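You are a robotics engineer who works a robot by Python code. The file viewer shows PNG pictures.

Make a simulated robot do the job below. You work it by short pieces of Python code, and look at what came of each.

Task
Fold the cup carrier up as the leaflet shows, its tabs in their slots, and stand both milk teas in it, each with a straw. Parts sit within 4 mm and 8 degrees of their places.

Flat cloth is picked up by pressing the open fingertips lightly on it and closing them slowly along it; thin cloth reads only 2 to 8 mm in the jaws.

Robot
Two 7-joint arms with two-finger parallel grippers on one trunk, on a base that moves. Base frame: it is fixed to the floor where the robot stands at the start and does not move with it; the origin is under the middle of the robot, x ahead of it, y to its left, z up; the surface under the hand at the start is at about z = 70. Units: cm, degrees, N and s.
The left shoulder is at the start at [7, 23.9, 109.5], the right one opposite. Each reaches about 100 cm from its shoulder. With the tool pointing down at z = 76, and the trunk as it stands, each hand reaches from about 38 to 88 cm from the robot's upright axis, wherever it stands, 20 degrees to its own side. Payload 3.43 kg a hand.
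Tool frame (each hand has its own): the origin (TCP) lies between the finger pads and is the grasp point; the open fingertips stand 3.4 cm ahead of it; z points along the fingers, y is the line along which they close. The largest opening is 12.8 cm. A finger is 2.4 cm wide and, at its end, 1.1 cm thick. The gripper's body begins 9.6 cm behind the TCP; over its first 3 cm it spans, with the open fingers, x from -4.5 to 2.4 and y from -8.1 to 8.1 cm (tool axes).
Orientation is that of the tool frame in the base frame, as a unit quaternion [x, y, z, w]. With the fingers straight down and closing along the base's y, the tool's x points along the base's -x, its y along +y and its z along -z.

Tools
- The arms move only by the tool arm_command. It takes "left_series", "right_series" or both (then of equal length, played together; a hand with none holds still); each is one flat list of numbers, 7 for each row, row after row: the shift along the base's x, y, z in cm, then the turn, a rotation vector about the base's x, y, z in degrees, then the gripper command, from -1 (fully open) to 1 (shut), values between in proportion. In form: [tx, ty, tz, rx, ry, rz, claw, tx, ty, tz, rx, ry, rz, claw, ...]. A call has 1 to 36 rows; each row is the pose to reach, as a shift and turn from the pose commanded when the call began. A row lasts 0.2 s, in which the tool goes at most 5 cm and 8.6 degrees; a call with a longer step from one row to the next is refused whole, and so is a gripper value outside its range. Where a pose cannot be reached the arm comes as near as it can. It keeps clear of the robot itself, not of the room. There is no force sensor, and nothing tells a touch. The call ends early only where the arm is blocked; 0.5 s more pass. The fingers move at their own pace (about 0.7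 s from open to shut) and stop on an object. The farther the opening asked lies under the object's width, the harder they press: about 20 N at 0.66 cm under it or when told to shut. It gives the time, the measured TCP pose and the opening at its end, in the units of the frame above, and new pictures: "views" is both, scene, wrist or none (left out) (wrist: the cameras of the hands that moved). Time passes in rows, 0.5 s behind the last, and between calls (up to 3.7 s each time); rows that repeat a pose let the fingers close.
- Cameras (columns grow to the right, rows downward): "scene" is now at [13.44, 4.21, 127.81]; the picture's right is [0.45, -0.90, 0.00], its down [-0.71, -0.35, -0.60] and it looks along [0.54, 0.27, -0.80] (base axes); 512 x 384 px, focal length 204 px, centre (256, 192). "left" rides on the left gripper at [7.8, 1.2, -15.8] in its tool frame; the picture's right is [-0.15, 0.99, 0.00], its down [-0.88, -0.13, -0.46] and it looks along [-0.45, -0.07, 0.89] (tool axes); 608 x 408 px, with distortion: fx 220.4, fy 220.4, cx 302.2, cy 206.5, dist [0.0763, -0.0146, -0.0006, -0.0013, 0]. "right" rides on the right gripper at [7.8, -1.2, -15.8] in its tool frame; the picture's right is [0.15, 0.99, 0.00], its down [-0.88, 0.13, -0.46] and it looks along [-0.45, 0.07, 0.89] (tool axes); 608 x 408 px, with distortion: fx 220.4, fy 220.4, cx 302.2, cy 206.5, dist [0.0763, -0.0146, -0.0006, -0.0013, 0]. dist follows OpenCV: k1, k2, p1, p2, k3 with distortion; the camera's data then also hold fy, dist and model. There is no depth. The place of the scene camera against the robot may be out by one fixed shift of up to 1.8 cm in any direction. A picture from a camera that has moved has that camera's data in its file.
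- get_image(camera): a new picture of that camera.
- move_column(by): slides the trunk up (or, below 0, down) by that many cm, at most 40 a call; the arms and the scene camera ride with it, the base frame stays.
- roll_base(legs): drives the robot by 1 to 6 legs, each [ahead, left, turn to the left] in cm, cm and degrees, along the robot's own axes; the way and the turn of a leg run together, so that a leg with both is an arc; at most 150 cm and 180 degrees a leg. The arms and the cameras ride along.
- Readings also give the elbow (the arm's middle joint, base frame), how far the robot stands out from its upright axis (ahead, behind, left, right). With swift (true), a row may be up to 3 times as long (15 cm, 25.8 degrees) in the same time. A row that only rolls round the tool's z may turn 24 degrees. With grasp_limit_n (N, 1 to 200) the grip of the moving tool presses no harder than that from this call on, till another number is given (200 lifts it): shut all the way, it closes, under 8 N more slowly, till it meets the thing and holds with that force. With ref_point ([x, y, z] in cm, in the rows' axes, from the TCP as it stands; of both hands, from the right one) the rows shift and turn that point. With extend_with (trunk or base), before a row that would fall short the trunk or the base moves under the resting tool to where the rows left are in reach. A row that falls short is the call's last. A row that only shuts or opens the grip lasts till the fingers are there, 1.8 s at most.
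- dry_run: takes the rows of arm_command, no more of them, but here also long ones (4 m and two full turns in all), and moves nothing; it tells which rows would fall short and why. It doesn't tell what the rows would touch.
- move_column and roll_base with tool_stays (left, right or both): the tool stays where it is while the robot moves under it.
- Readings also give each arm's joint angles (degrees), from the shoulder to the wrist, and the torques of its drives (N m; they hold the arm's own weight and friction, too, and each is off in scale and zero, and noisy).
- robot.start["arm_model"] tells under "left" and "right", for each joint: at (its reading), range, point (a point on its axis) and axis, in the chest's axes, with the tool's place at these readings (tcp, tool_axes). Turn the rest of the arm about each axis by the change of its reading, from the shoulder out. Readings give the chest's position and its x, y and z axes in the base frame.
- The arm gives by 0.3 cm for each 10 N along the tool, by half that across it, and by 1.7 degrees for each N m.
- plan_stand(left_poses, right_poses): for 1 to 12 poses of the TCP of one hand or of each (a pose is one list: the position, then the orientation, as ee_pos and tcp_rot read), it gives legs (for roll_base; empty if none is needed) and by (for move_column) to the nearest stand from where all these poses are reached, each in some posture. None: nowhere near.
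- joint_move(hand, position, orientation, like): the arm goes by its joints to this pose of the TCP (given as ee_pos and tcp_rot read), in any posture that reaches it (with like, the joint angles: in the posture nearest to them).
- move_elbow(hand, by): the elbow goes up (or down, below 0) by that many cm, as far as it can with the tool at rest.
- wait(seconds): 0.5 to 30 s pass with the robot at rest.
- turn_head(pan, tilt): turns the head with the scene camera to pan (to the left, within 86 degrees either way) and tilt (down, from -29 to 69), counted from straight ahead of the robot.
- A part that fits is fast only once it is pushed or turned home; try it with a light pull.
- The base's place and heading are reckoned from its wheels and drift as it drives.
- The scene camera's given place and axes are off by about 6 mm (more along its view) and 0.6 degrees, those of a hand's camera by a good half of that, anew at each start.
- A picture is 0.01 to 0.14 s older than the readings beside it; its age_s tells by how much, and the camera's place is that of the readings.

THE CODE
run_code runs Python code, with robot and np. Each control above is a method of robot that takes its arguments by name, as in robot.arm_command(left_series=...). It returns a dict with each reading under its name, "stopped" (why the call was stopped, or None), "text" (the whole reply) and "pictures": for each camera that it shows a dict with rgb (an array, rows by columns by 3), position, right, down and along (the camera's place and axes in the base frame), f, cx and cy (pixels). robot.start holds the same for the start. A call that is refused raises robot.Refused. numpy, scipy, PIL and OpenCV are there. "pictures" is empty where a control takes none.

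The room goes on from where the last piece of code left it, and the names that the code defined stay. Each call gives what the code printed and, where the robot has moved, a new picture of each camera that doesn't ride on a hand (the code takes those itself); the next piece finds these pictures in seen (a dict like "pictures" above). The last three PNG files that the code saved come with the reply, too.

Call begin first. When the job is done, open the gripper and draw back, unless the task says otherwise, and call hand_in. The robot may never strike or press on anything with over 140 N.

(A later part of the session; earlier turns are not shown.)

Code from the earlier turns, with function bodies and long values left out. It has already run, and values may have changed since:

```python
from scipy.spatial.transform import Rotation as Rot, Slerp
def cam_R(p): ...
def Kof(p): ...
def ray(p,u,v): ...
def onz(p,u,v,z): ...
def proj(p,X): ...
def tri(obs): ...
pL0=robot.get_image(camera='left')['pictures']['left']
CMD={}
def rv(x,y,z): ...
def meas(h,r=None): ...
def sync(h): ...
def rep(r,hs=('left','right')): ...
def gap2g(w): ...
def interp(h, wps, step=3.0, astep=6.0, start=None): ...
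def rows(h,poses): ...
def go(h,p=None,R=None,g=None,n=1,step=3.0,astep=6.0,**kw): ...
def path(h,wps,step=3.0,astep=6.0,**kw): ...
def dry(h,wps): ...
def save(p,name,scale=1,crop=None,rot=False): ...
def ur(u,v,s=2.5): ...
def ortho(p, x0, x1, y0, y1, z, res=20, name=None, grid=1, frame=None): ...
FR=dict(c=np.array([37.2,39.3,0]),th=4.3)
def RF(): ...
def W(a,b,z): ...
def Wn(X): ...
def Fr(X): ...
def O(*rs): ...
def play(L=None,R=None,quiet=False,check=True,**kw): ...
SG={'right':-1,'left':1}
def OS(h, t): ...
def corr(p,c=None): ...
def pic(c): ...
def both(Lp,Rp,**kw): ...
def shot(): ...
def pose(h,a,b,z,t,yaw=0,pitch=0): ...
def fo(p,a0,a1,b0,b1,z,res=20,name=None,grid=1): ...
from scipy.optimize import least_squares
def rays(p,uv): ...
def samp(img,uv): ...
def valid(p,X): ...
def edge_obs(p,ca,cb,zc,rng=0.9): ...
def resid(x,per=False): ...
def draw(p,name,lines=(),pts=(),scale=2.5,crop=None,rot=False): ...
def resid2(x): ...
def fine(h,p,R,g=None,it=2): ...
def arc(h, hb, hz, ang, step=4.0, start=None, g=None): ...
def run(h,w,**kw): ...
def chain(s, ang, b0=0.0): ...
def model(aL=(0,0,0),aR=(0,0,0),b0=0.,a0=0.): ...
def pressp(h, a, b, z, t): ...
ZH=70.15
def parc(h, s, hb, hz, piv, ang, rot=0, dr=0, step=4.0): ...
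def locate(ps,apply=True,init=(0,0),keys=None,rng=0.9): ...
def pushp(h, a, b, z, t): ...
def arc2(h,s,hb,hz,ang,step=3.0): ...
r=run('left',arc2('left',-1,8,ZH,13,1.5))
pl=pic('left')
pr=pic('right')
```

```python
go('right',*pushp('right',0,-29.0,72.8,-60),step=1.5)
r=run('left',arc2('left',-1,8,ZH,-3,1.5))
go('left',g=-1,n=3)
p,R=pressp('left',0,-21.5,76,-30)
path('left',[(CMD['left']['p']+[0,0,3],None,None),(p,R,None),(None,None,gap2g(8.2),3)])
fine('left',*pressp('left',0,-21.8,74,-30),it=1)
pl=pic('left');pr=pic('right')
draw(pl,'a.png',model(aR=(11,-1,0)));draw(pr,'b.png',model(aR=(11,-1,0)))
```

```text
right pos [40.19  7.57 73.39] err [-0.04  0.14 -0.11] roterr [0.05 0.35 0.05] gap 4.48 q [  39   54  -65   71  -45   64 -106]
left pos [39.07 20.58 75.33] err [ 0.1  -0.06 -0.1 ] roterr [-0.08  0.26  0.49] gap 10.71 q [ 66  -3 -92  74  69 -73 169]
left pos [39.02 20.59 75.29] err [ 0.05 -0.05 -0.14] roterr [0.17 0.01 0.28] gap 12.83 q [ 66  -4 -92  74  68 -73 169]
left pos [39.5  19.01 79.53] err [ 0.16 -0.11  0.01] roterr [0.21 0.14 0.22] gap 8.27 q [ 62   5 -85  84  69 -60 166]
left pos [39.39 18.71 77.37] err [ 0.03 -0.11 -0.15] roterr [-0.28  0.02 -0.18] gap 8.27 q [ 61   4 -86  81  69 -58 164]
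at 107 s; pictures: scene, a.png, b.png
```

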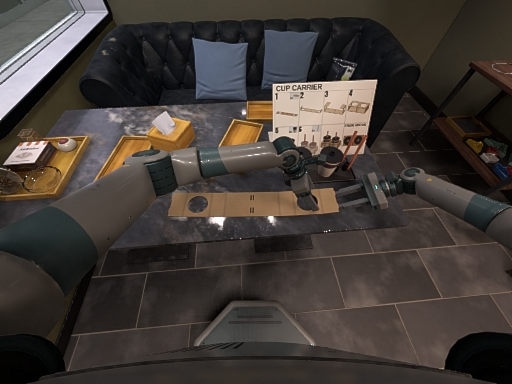

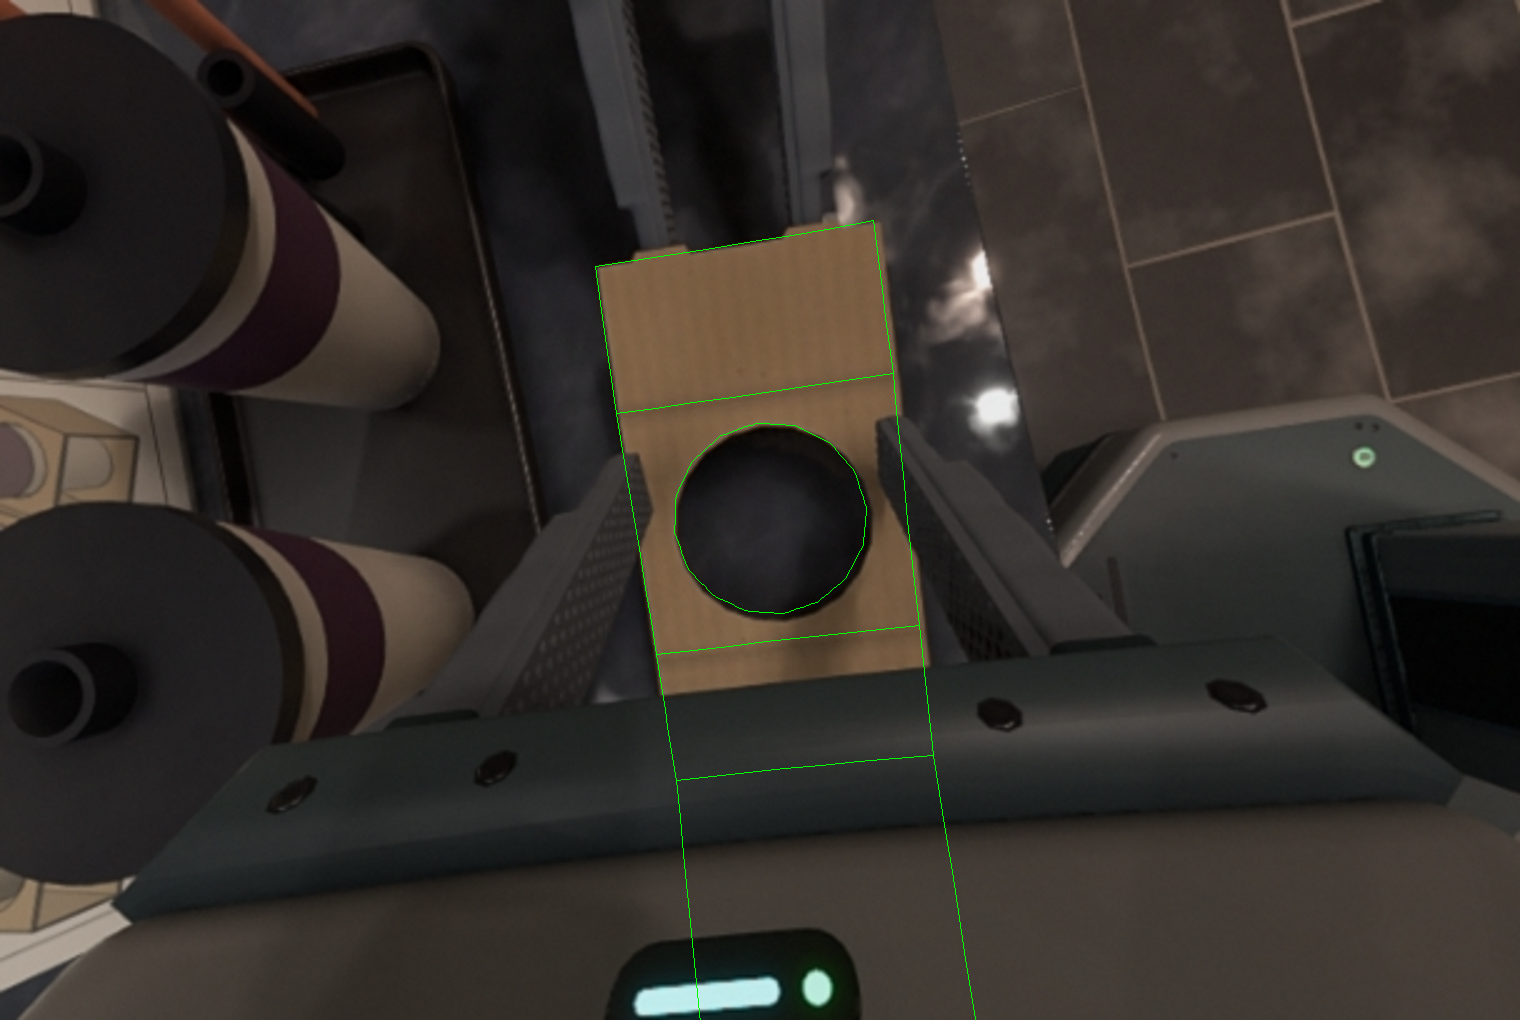

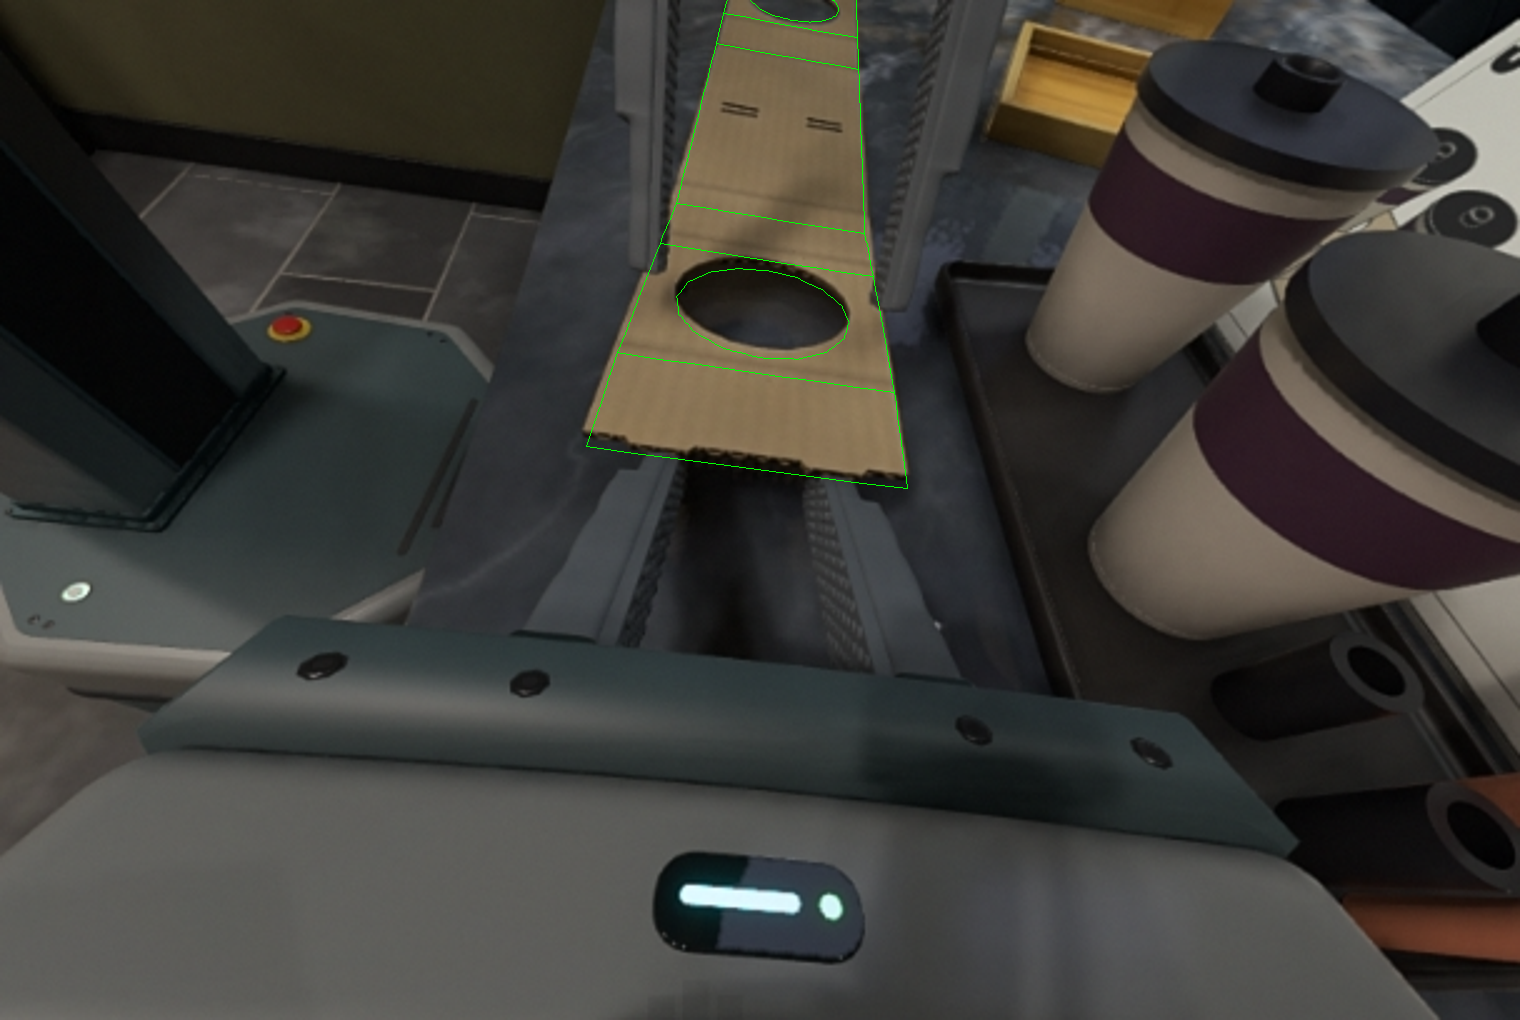

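```python
for z in (72.5,71.5,70.8,70.3,69.9):
    r=go('left',*pressp('left',-0.1,-21.8,z,-30),step=0.4,n=2); print(r['left_joint torques'],r['right_joint torques'])
pl=pic('left');pr=pic('right')
draw(pl,'a.png',model(aR=(0,0,42)));draw(pr,'b.png',model(aR=(0,0,42)))
```

```text
left pos [39.26 18.67 75.94] err [ 0.   -0.15 -0.08] roterr [-0.26  0.04 -0.1 ] gap 8.27 q [ 59   4 -86  80  68 -57 163]
[24.02, -4.79, 7.32, 4.28, 0.01, 0.47, 0.0] [21.04, 9.93, 10.09, 2.22, 0.79, 0.39, -0.26]
left pos [39.3  18.73 74.99] err [ 0.04 -0.09 -0.03] roterr [-0.36  0.1  -0.2 ] gap 8.27 q [ 59   4 -86  79  68 -56 162]
[22.75, -4.27, 6.5, 3.44, 0.12, 0.09, 0.02] [21.07, 9.68, 10.89, 3.02, 0.99, 0.19, -0.31]
left pos [39.44 18.68 74.51] err [ 0.18 -0.14  0.19] roterr [-0.43  0.01 -0.18] gap 8.27 q [ 58   4 -86  78  68 -56 161]
[22.48, -3.0, 5.81, 1.84, -0.51, -0.11, 0.01] [21.75, 9.4, 11.07, 2.97, 1.04, 0.53, -0.26]
left pos [39.37 18.68 73.93] err [ 0.11 -0.14  0.11] roterr [-0.43  0.01 -0.18] gap 8.27 q [ 58   4 -86  78  68 -55 161]
[20.65, -2.85, 4.27, 2.33, -0.28, -0.4, 0.07] [22.74, 8.48, 11.85, 5.64, 1.54, 0.56, -0.18]
left pos [39.45 18.78 73.75] err [ 0.19 -0.04  0.33] roterr [-0.61  0.03 -0.1 ] gap 8.27 q [ 58   4 -86  77  68 -55 160]
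[18.93, -3.48, 3.88, 1.77, -0.34, -0.48, -0.04] [21.55, 8.5, 11.66, 4.23, 1.42, 0.56, -0.41]
at 112 s; pictures: scene, a.png, b.png
```

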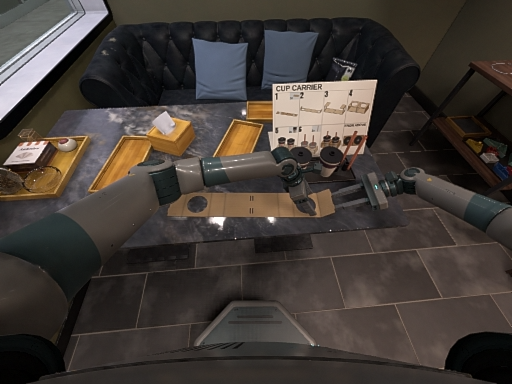

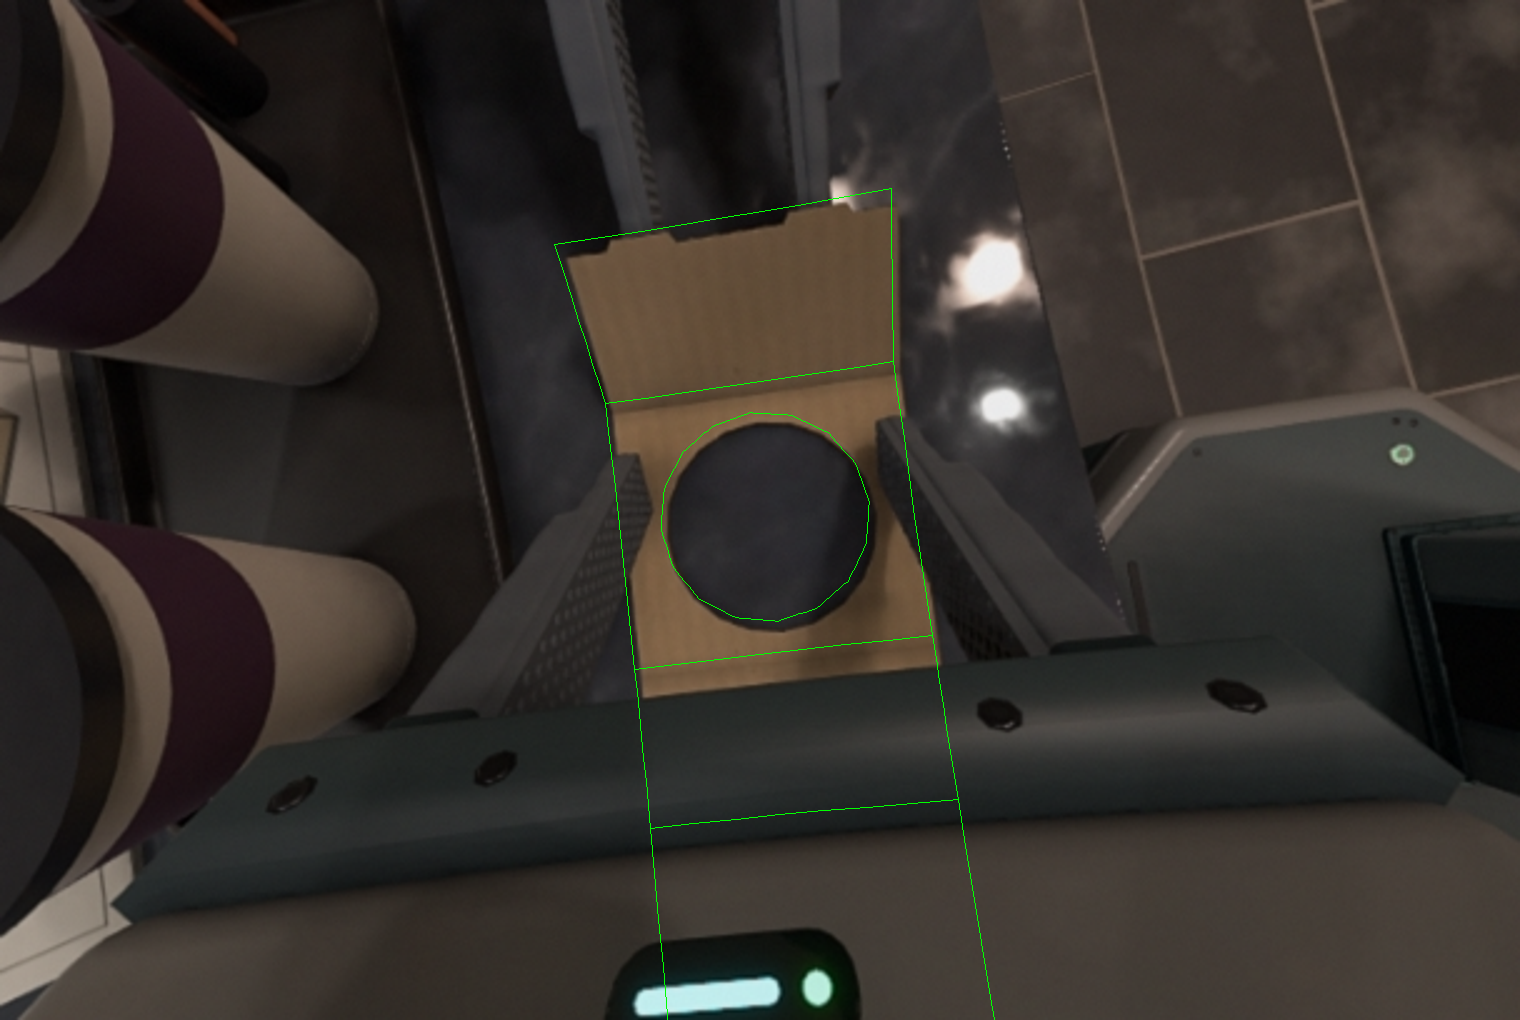

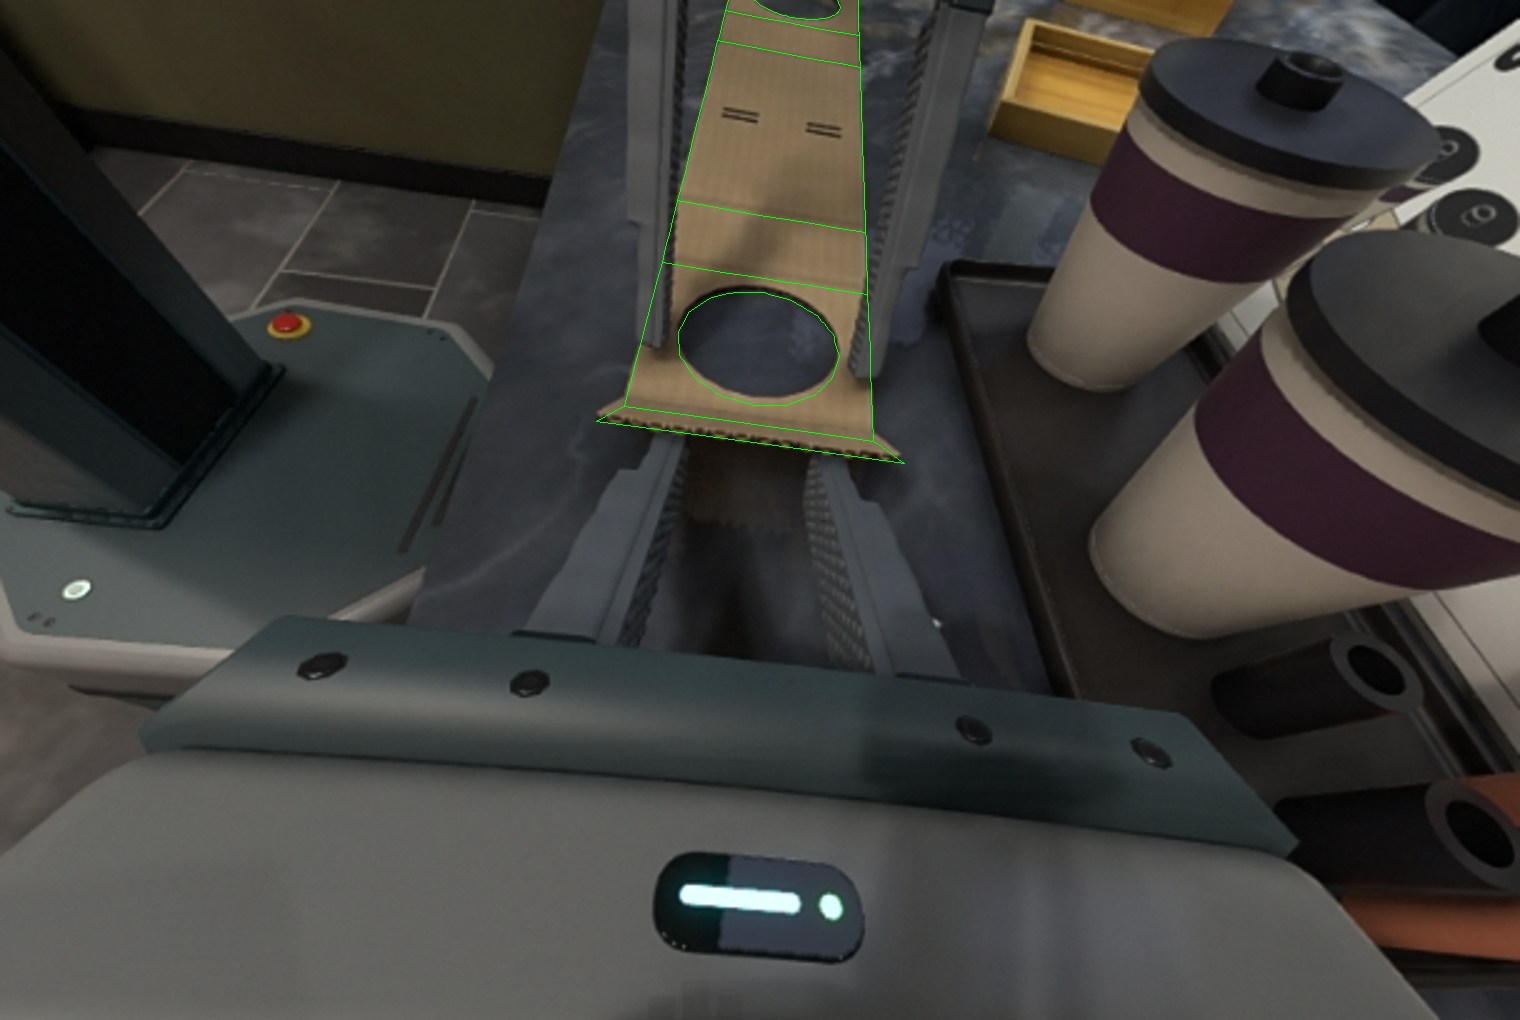

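```python
def flap_pt(hb,phi,r,off=0.15,hz=None):
    ph=np.radians(phi); hz=ZH if hz is None else hz
    return hb+r*np.cos(ph)+off*np.sin(ph), hz+r*np.sin(ph)-off*np.cos(ph)
def push_arc(h,hb,p0,p1,r,t0,t1=None,a=0,step=4,hz=None):
    s=SG[h]; t1=t0 if t1 is None else t1; n=max(1,int(np.ceil(abs(p1-p0)/step))); out=[]
    for i in range(0,n+1):
        b,z=flap_pt(hb,p0+(p1-p0)*i/n,r,hz=hz); out.append((*pushp(h,a,s*b,z,t0+(t1-t0)*i/n),None))
    return interp(h,out,step=1.5)
go('left',*pressp('left',-0.1,-21.8,69.75,-30),n=2)
r=run('right',push_arc('right',25.7,42,105,4.3,-60,-55)); print(r['left_joint torques'],r['right_joint torques'])
pl1=pic('left');pr1=pic('right')
draw(pr1,'a.png',model(aR=(0,0,105),b0=0.3),scale=4,crop=(150,50,460,260))
r=run('right',push_arc('right',25.7,105,40,4.3,-55,-60,step=6)); print(r['left_joint torques'],r['right_joint torques'])
pl=pic('left');pr=pic('right')
draw(pl,'b.png',model(aR=(0,0,80),b0=0.3),scale=4,crop=(150,50,460,260));draw(pr,'c.png',model(aR=(0,0,80),b0=0.3),scale=4,crop=(150,50,460,260))
```

```text
left pos [39.45 18.77 73.75] err [ 0.19 -0.05  0.48] roterr [-0.61  0.03 -0.1 ] gap 8.27 q [ 58   4 -86  77  68 -55 160]
right pos [39.9  11.81 75.09] err [ 0.    0.05 -0.26] roterr [-0.24  0.11 -0.37] gap 4.47 q [ 42  55 -68  82 -53  56 -94]
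[18.44, -2.72, 2.1, 0.52, -0.54, -0.48, 0.02] [20.63, 7.93, 10.68, 5.55, 0.95, 0.28, -0.19]
right pos [40.14  7.46 73.28] err [-0.09  0.12 -0.22] roterr [-0.28  0.25 -0.28] gap 4.45 q [  38   54  -64   71  -45   64 -106]
[17.96, -2.75, 2.55, 0.57, -0.54, -0.52, -0.02] [19.59, 10.03, 10.73, 2.28, 0.76, 0.29, -0.35]
at 119 s; pictures: scene, a.png, b.png, c.png
```

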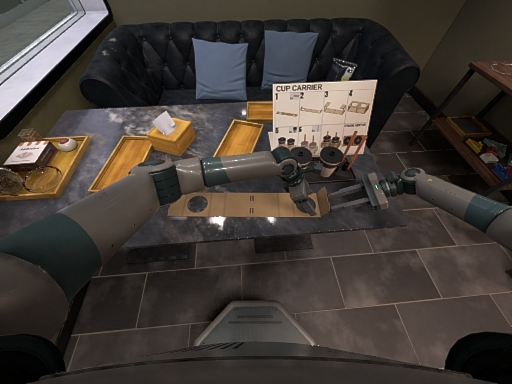

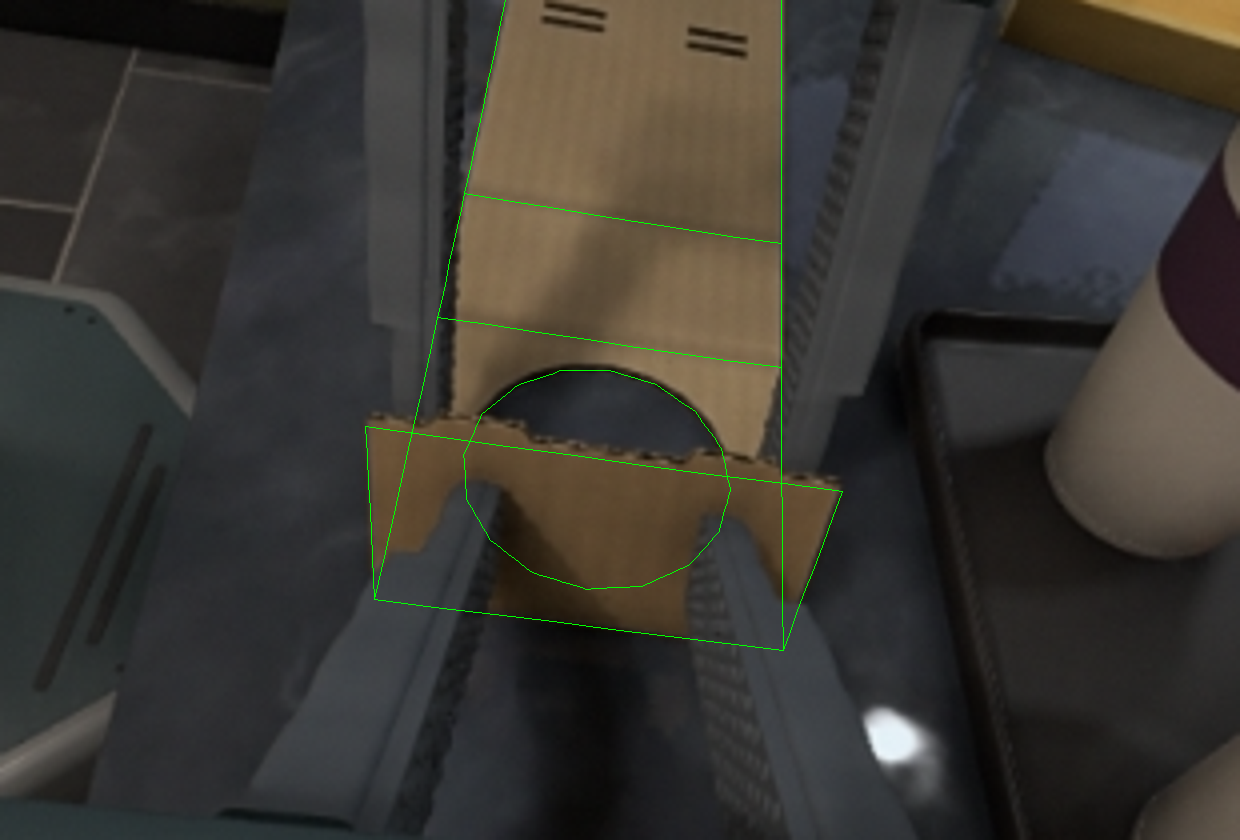

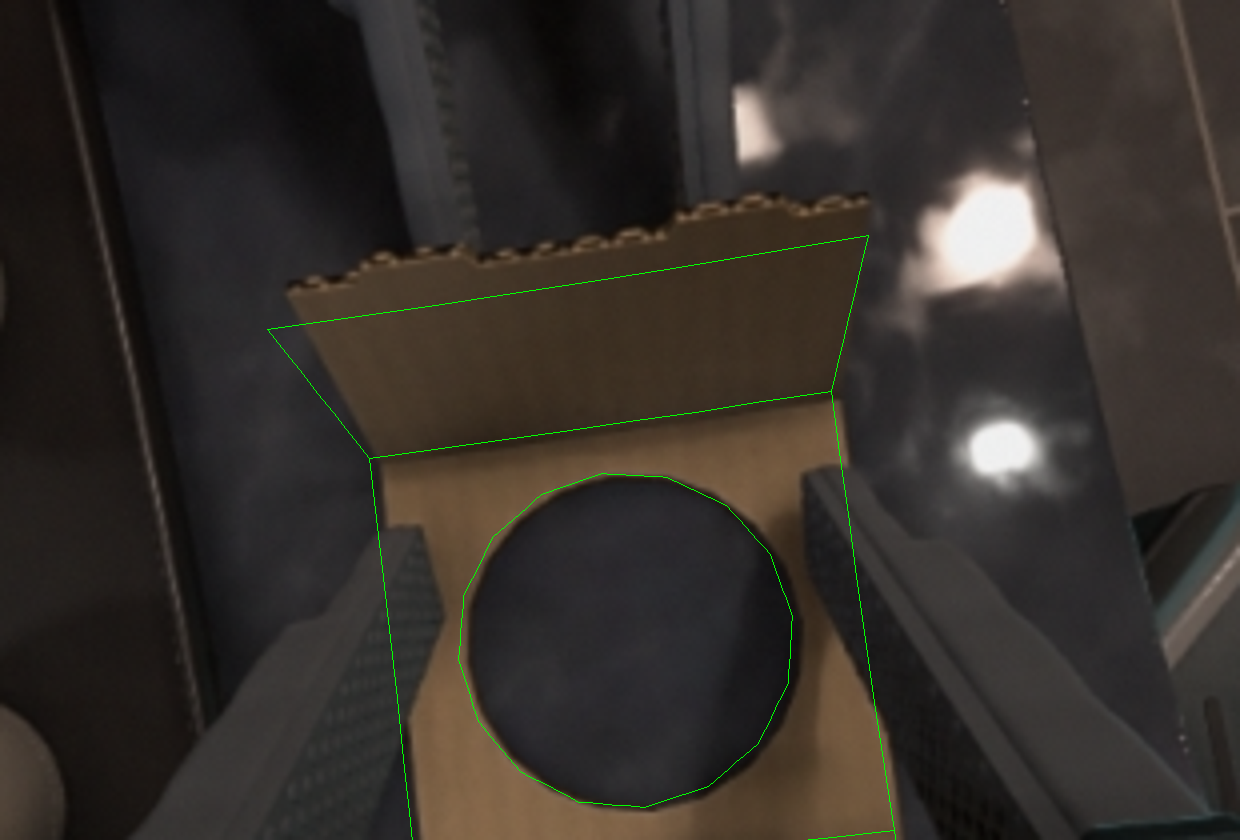

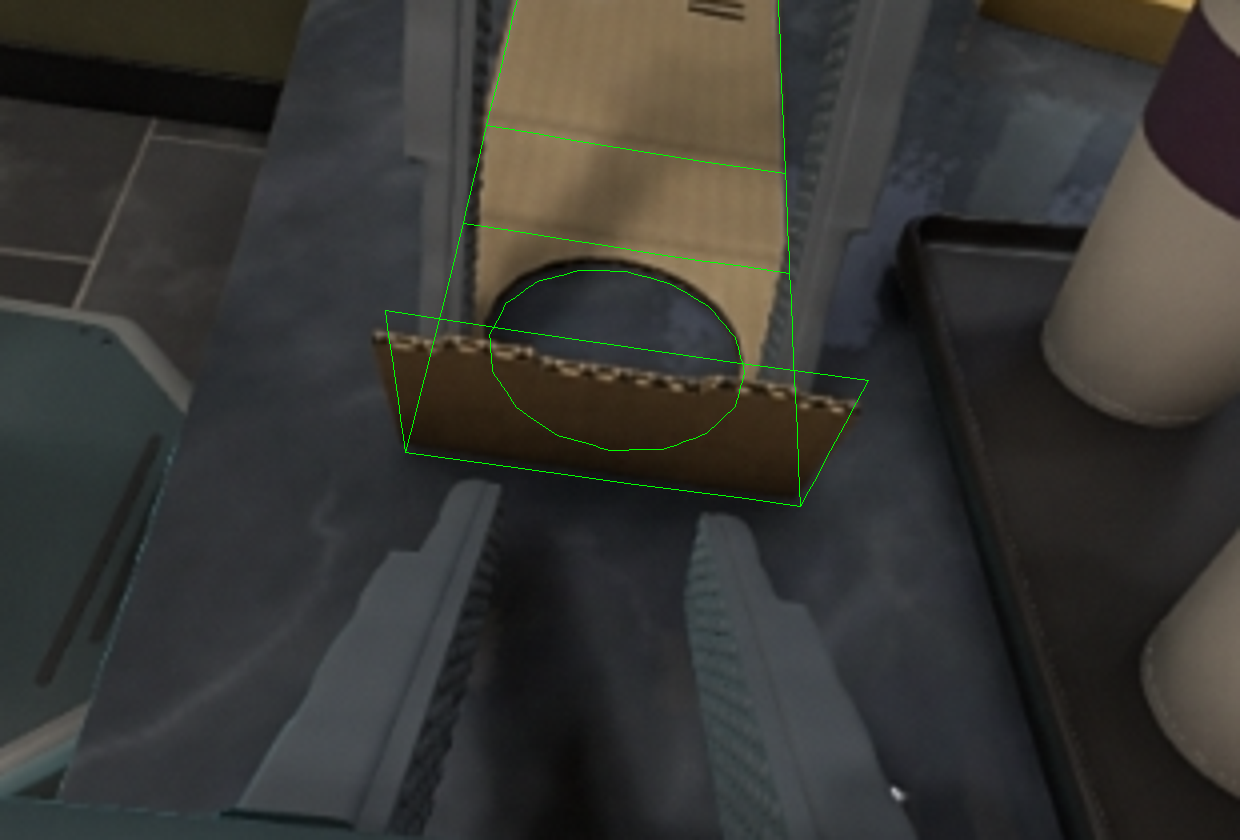

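```python
def px(u,v,scale=4,crop=(150,50)): return (u/scale+crop[0]-.5,v/scale+crop[1]-.5)
def T3(obs):
    X,e=tri(obs); return Fr(X),e
for l,rr in (((290,290),(858,408)),((868,203),(375,336))):
    X,e=T3([(pl,*px(*l)),(pr,*px(*rr))]); print(X,e,np.degrees(np.arctan2(X[2]-ZH,-X[1]-25.7)),np.hypot(X[2]-ZH,-X[1]-25.7))
go('left',*pressp('left',-0.1,-21.8,71.5,-30),quiet=True)
go('left',*pressp('left',-0.2,-21.5,71.5,-48),quiet=True); sync('left')
go('left',*pressp('left',-0.2,-21.5,70.6,-48),n=2)
go('left',*pressp('left',-0.2,-21.5,69.6,-48),n=3)
r=run('right',push_arc('right',25.7,50,123,4.3,-60,-45)); print(r['left_joint torques'],r['right_joint torques'])
pl1=pic('left');pr1=pic('right')
draw(pr1,'a.png',model(aR=(0,0,123),b0=0.3),scale=4,crop=(150,50,460,260))
r=run('right',push_arc('right',25.7,123,50,4.3,-45,-60,step=6))
pl=pic('left');pr=pic('right')
draw(pl,'b.png',model(aR=(0,0,90),b0=0.3),scale=4,crop=(150,50,460,260));draw(pr,'c.png',model(aR=(0,0,90),b0=0.3),scale=4,crop=(150,50,460,260))
```

```text
[  4.9  -27.37  75.34] [np.float64(0.09), np.float64(0.09)] 72.11140261895639 5.448433634259414
[ -5.32 -27.26  75.33] [np.float64(0.0), np.float64(0.0)] 73.22222545672629 5.414834777790291
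left pos [39.02 20.01 73.83] err [-0.04 -0.15  0.1 ] roterr [-0.08 -0.15 -0.31] gap 8.27 q [ 50  11 -80  80  77 -41 144]
left pos [39.06 19.93 73.42] err [ 0.   -0.23  0.69] roterr [-0.63 -0.2  -0.38] gap 8.28 q [ 50  11 -82  79  78 -40 143]
right pos [39.77 13.21 75.42] err [-0.01 -0.02 -0.01] roterr [ 0.07  0.22 -0.24] gap 4.44 q [ 48  56 -75  89 -65  51 -80]
[19.36, -0.46, 2.97, 1.79, -0.73, -0.86, 0.04] [21.6, 5.19, 11.26, 3.33, 0.82, -0.46, -0.34]
right pos [40.13  8.14 73.86] err [-0.07  0.29 -0.19] roterr [-0.13  0.25 -0.1 ] gap 4.45 q [  39   54  -65   72  -45   64 -106]
at 130 s; pictures: scene, a.png, b.png, c.png
```

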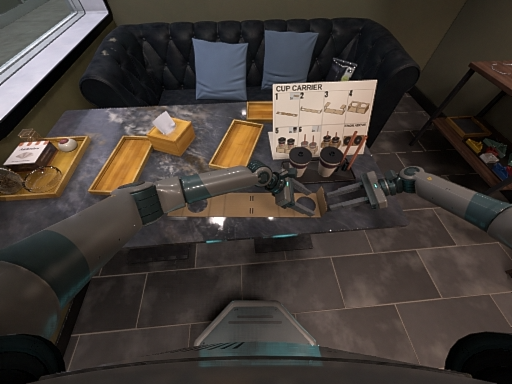

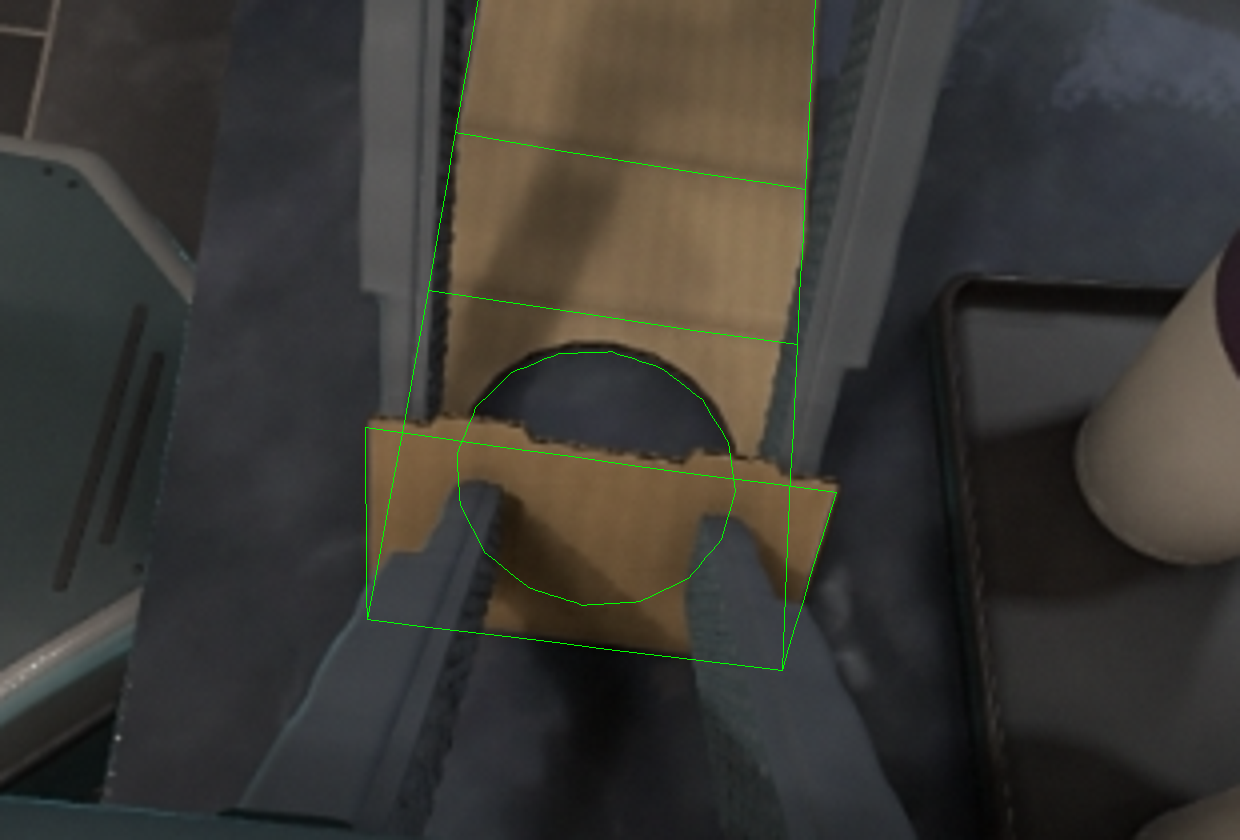

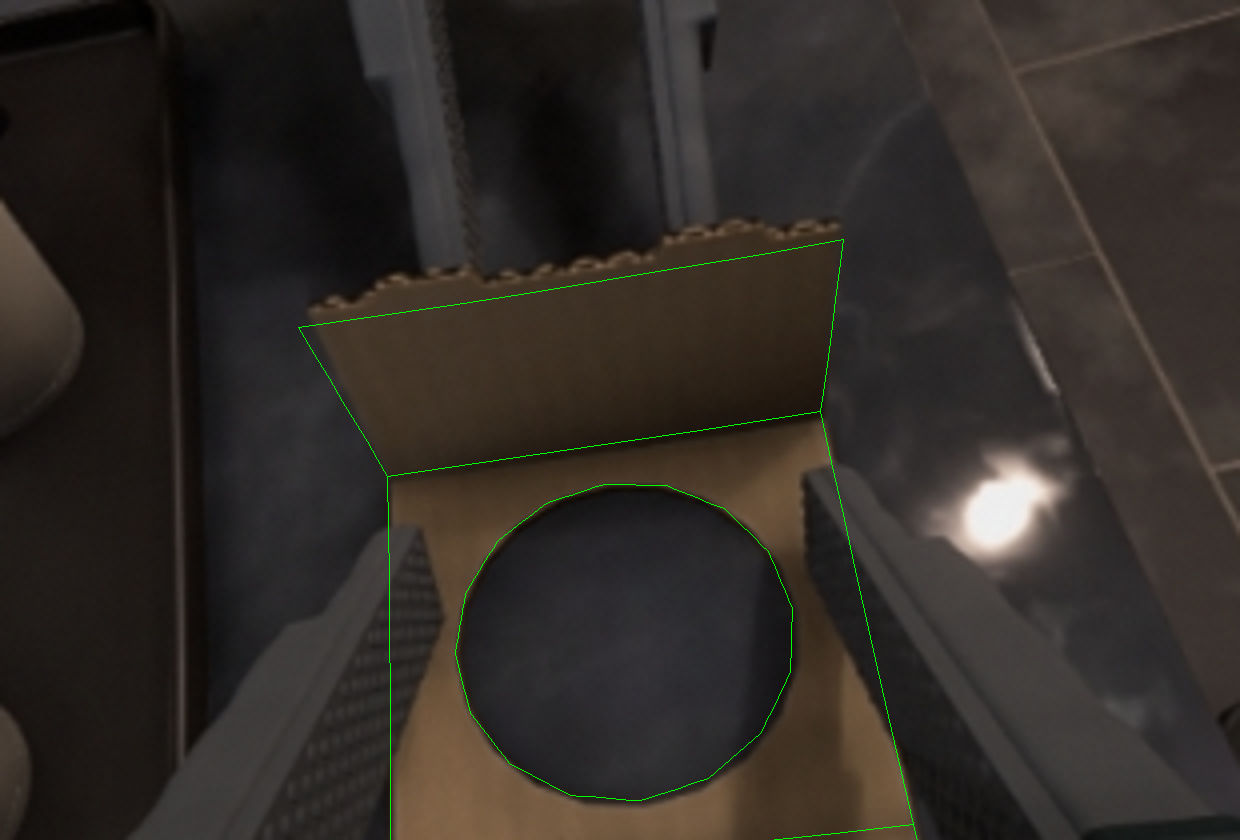

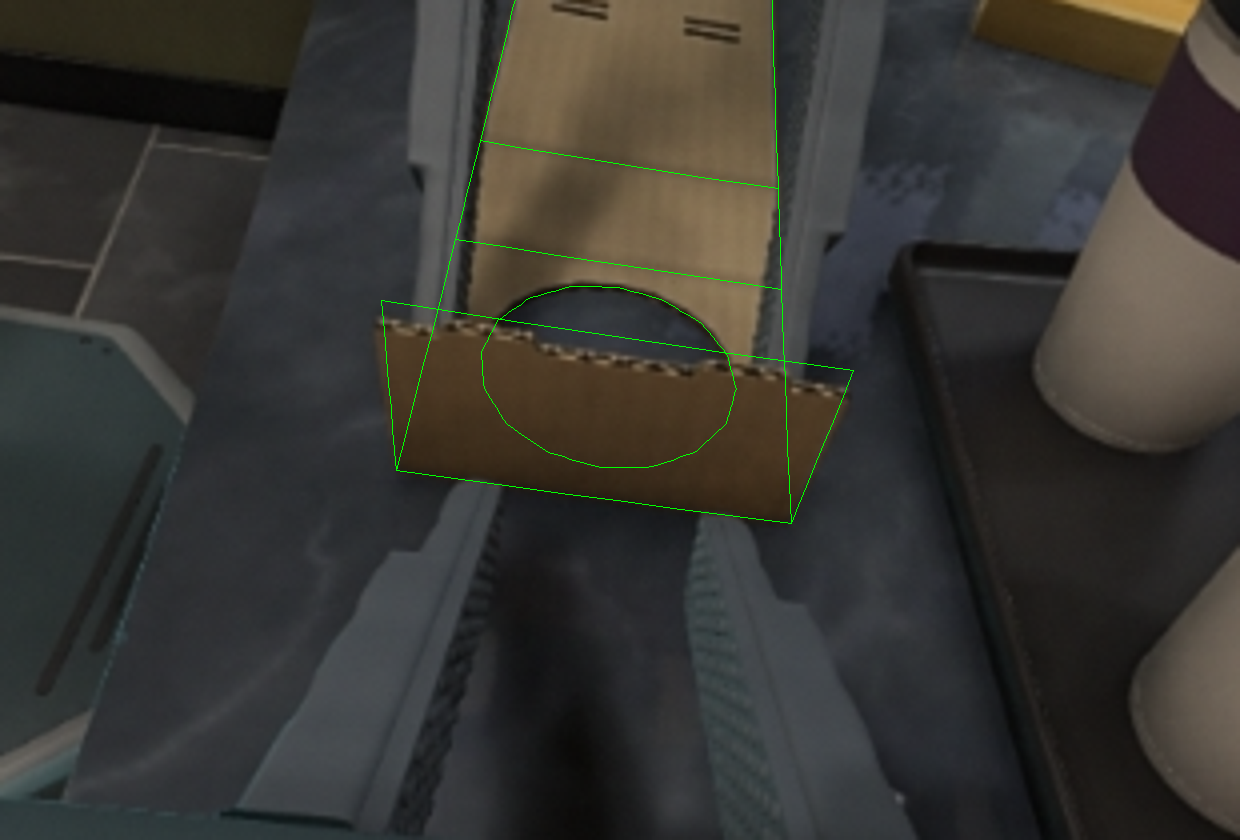

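```python
def flapang(prs,hb,s=-1):
    for l,rr in prs:
        X,e=T3([(pl,*px(*l)),(pr,*px(*rr))]); print(X,e,'ang',np.degrees(np.arctan2(X[2]-ZH,s*X[1]-hb)),np.hypot(X[2]-ZH,s*X[1]-hb))
flapang((((309,311),(848,392)),((840,226),(376,323))),25.7)
r=run('right',push_arc('right',25.7,55,132,4.3,-60,-42)); print(r['left_joint torques'],r['right_joint torques'])
r=run('right',push_arc('right',25.7,132,55,4.3,-42,-60,step=6))
pl=pic('left');pr=pic('right')
draw(pl,'b.png',model(aR=(0,0,90),b0=0.3),scale=4,crop=(150,50,460,260));draw(pr,'c.png',model(aR=(0,0,90),b0=0.3),scale=4,crop=(150,50,460,260))
```

```text
[  5.1  -26.23  75.41] [np.float64(0.01), np.float64(0.01)] ang 84.25138557570631 5.289211090320696
[ -5.27 -26.2   75.4 ] [np.float64(0.0), np.float64(0.0)] ang 84.57316894151244 5.272825621152869
right pos [39.73 13.98 75.02] err [-0.01  0.11 -0.18] roterr [-0.23 -0.01 -0.29] gap 4.45 q [ 50  55 -76  91 -71  51 -74]
[19.01, -0.06, 3.1, 2.21, -0.7, -0.83, 0.0] [22.49, 5.53, 10.81, 4.37, 0.71, -0.4, -0.23]
right pos [40.05  8.17 74.14] err [-0.12  0.03 -0.15] roterr [-0.16  0.07 -0.11] gap 4.44 q [  39   54  -65   73  -45   63 -105]
at 138 s; pictures: scene, b.png, c.png
```

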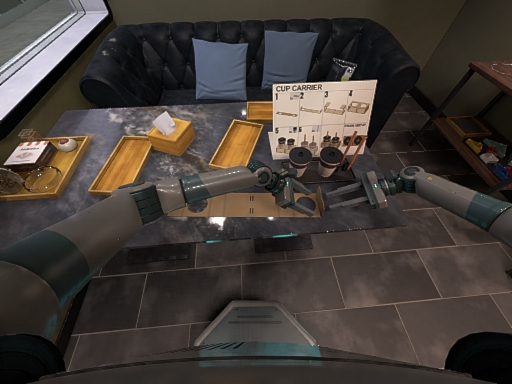

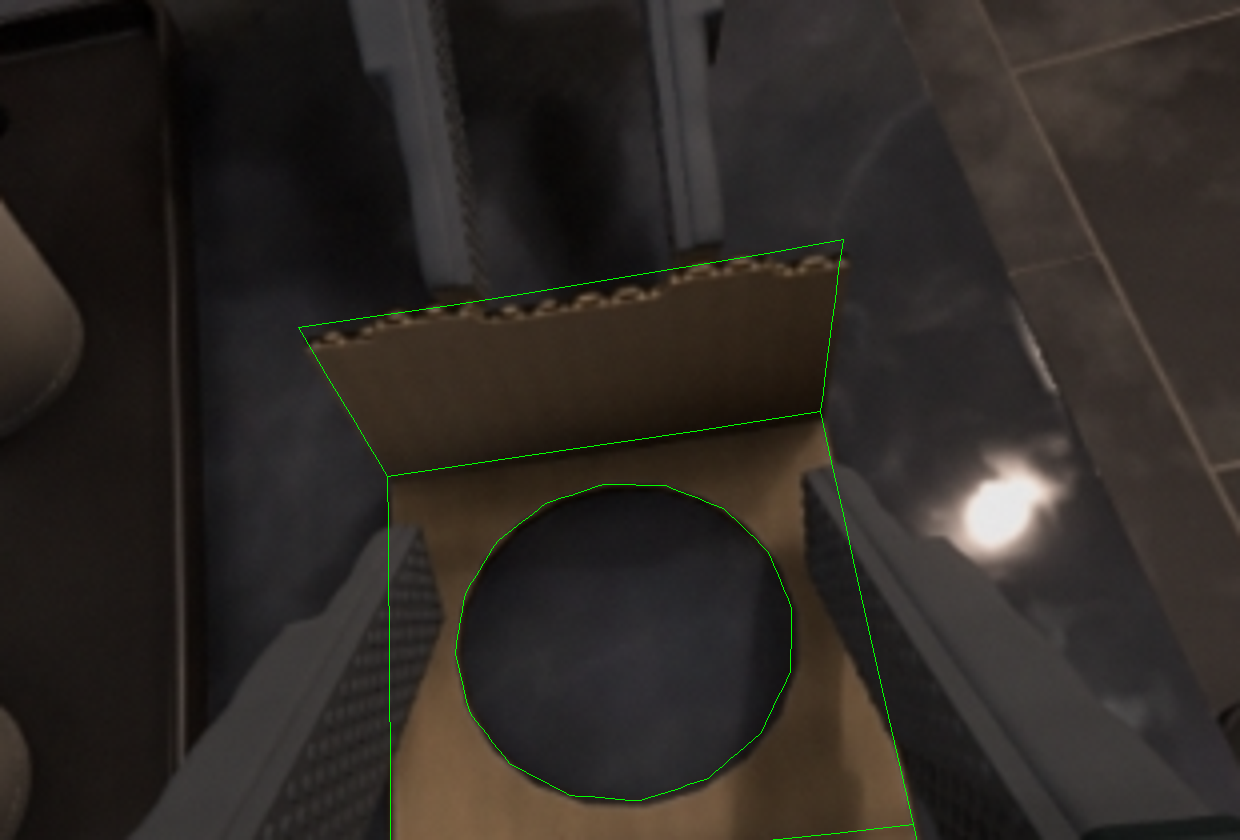

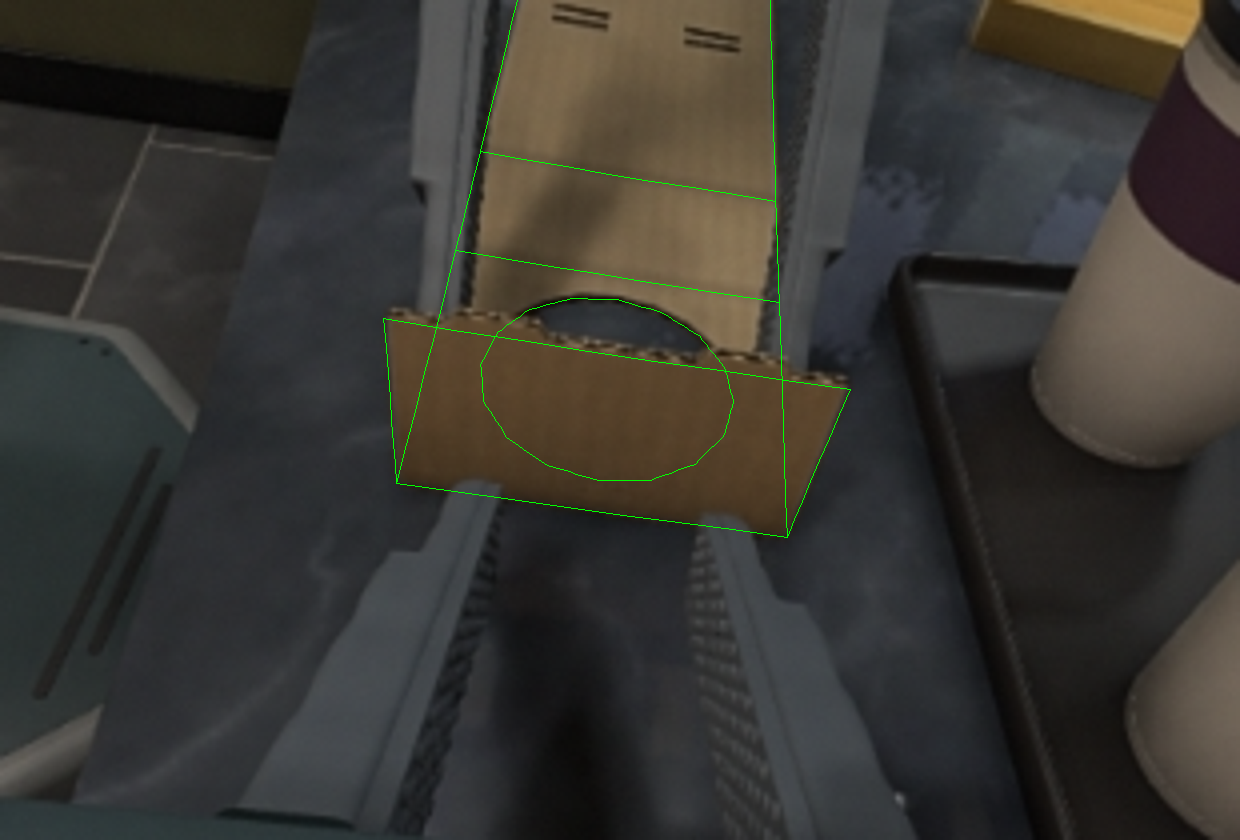

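```python
flapang((((312,340),(846,380)),((846,259),(388,312))),25.7)
print('tray corners',Fr(onz(pL0,1025/2,57/2,72)),Fr(onz(pL0,542/2,309/2,72)),Fr(onz(pL0,685/2,316/2,72)))
go('left',*pressp('left',-0.2,-20.5,74,-48),quiet=True)
both([(*pressp('left',0,-10,82,-48),-1),(W(0,36,84),OS('left',-30),None)],[(*pushp('right',0,-32,78,-60),None),(W(0,-28,88),OS('right',-45),-1)])
both([(W(0,36,80),OS('left',-30),None)],[(W(0,0,86),OS('right',-45),None),(*pressp('right',0,19,77,-45),None)])
pl=pic('left');pr=pic('right')
locate([pl,pr],init=(0,0.3),keys=['e+','e-','h1','n1'])
draw(pl,'a.png',model(aR=(0,0,92)));draw(pr,'b.png',model(aR=(0,0,92)))
```

```text
[  5.06 -25.43  75.55] [np.float64(0.09), np.float64(0.09)] ang 92.91201156322276 5.408190013006619
[ -5.22 -25.34  75.48] [np.float64(0.01), np.float64(0.01)] ang 93.81543841080546 5.340688602190943
tray corners [ 2.98 50.45 72.  ] [13.61  5.08 72.  ] [17.85 20.29 72.  ]
left pos [35.15 75.69 84.27] err [ 0.14 -0.06  0.27] roterr [-0.01 -0.27 -0.35] gap 12.81 q [ 57  66 -72  95 104 -66 110]
right pos [39.55 12.25 87.89] err [-0.33  0.31 -0.11] roterr [-0.23  0.15 -0.09] gap 12.78 q [ 57  63 -72 101 -65  58 -69]
left pos [35.23 75.83 80.32] err [0.22 0.08 0.32] roterr [-0.01 -0.27 -0.35] gap 12.81 q [ 54  64 -73  92 103 -63 107]
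right pos [36.09 57.54 79.99] err [-0.34  0.32 -0.23] roterr [-0.23  0.15 -0.09] gap 12.78 q [  59   12  -85   88 -106   44  -21]
locate [-0.16  0.46 -0.59] n [60, 57] med 0.07304625437403756
at 149 s; pictures: scene, a.png, b.png
```

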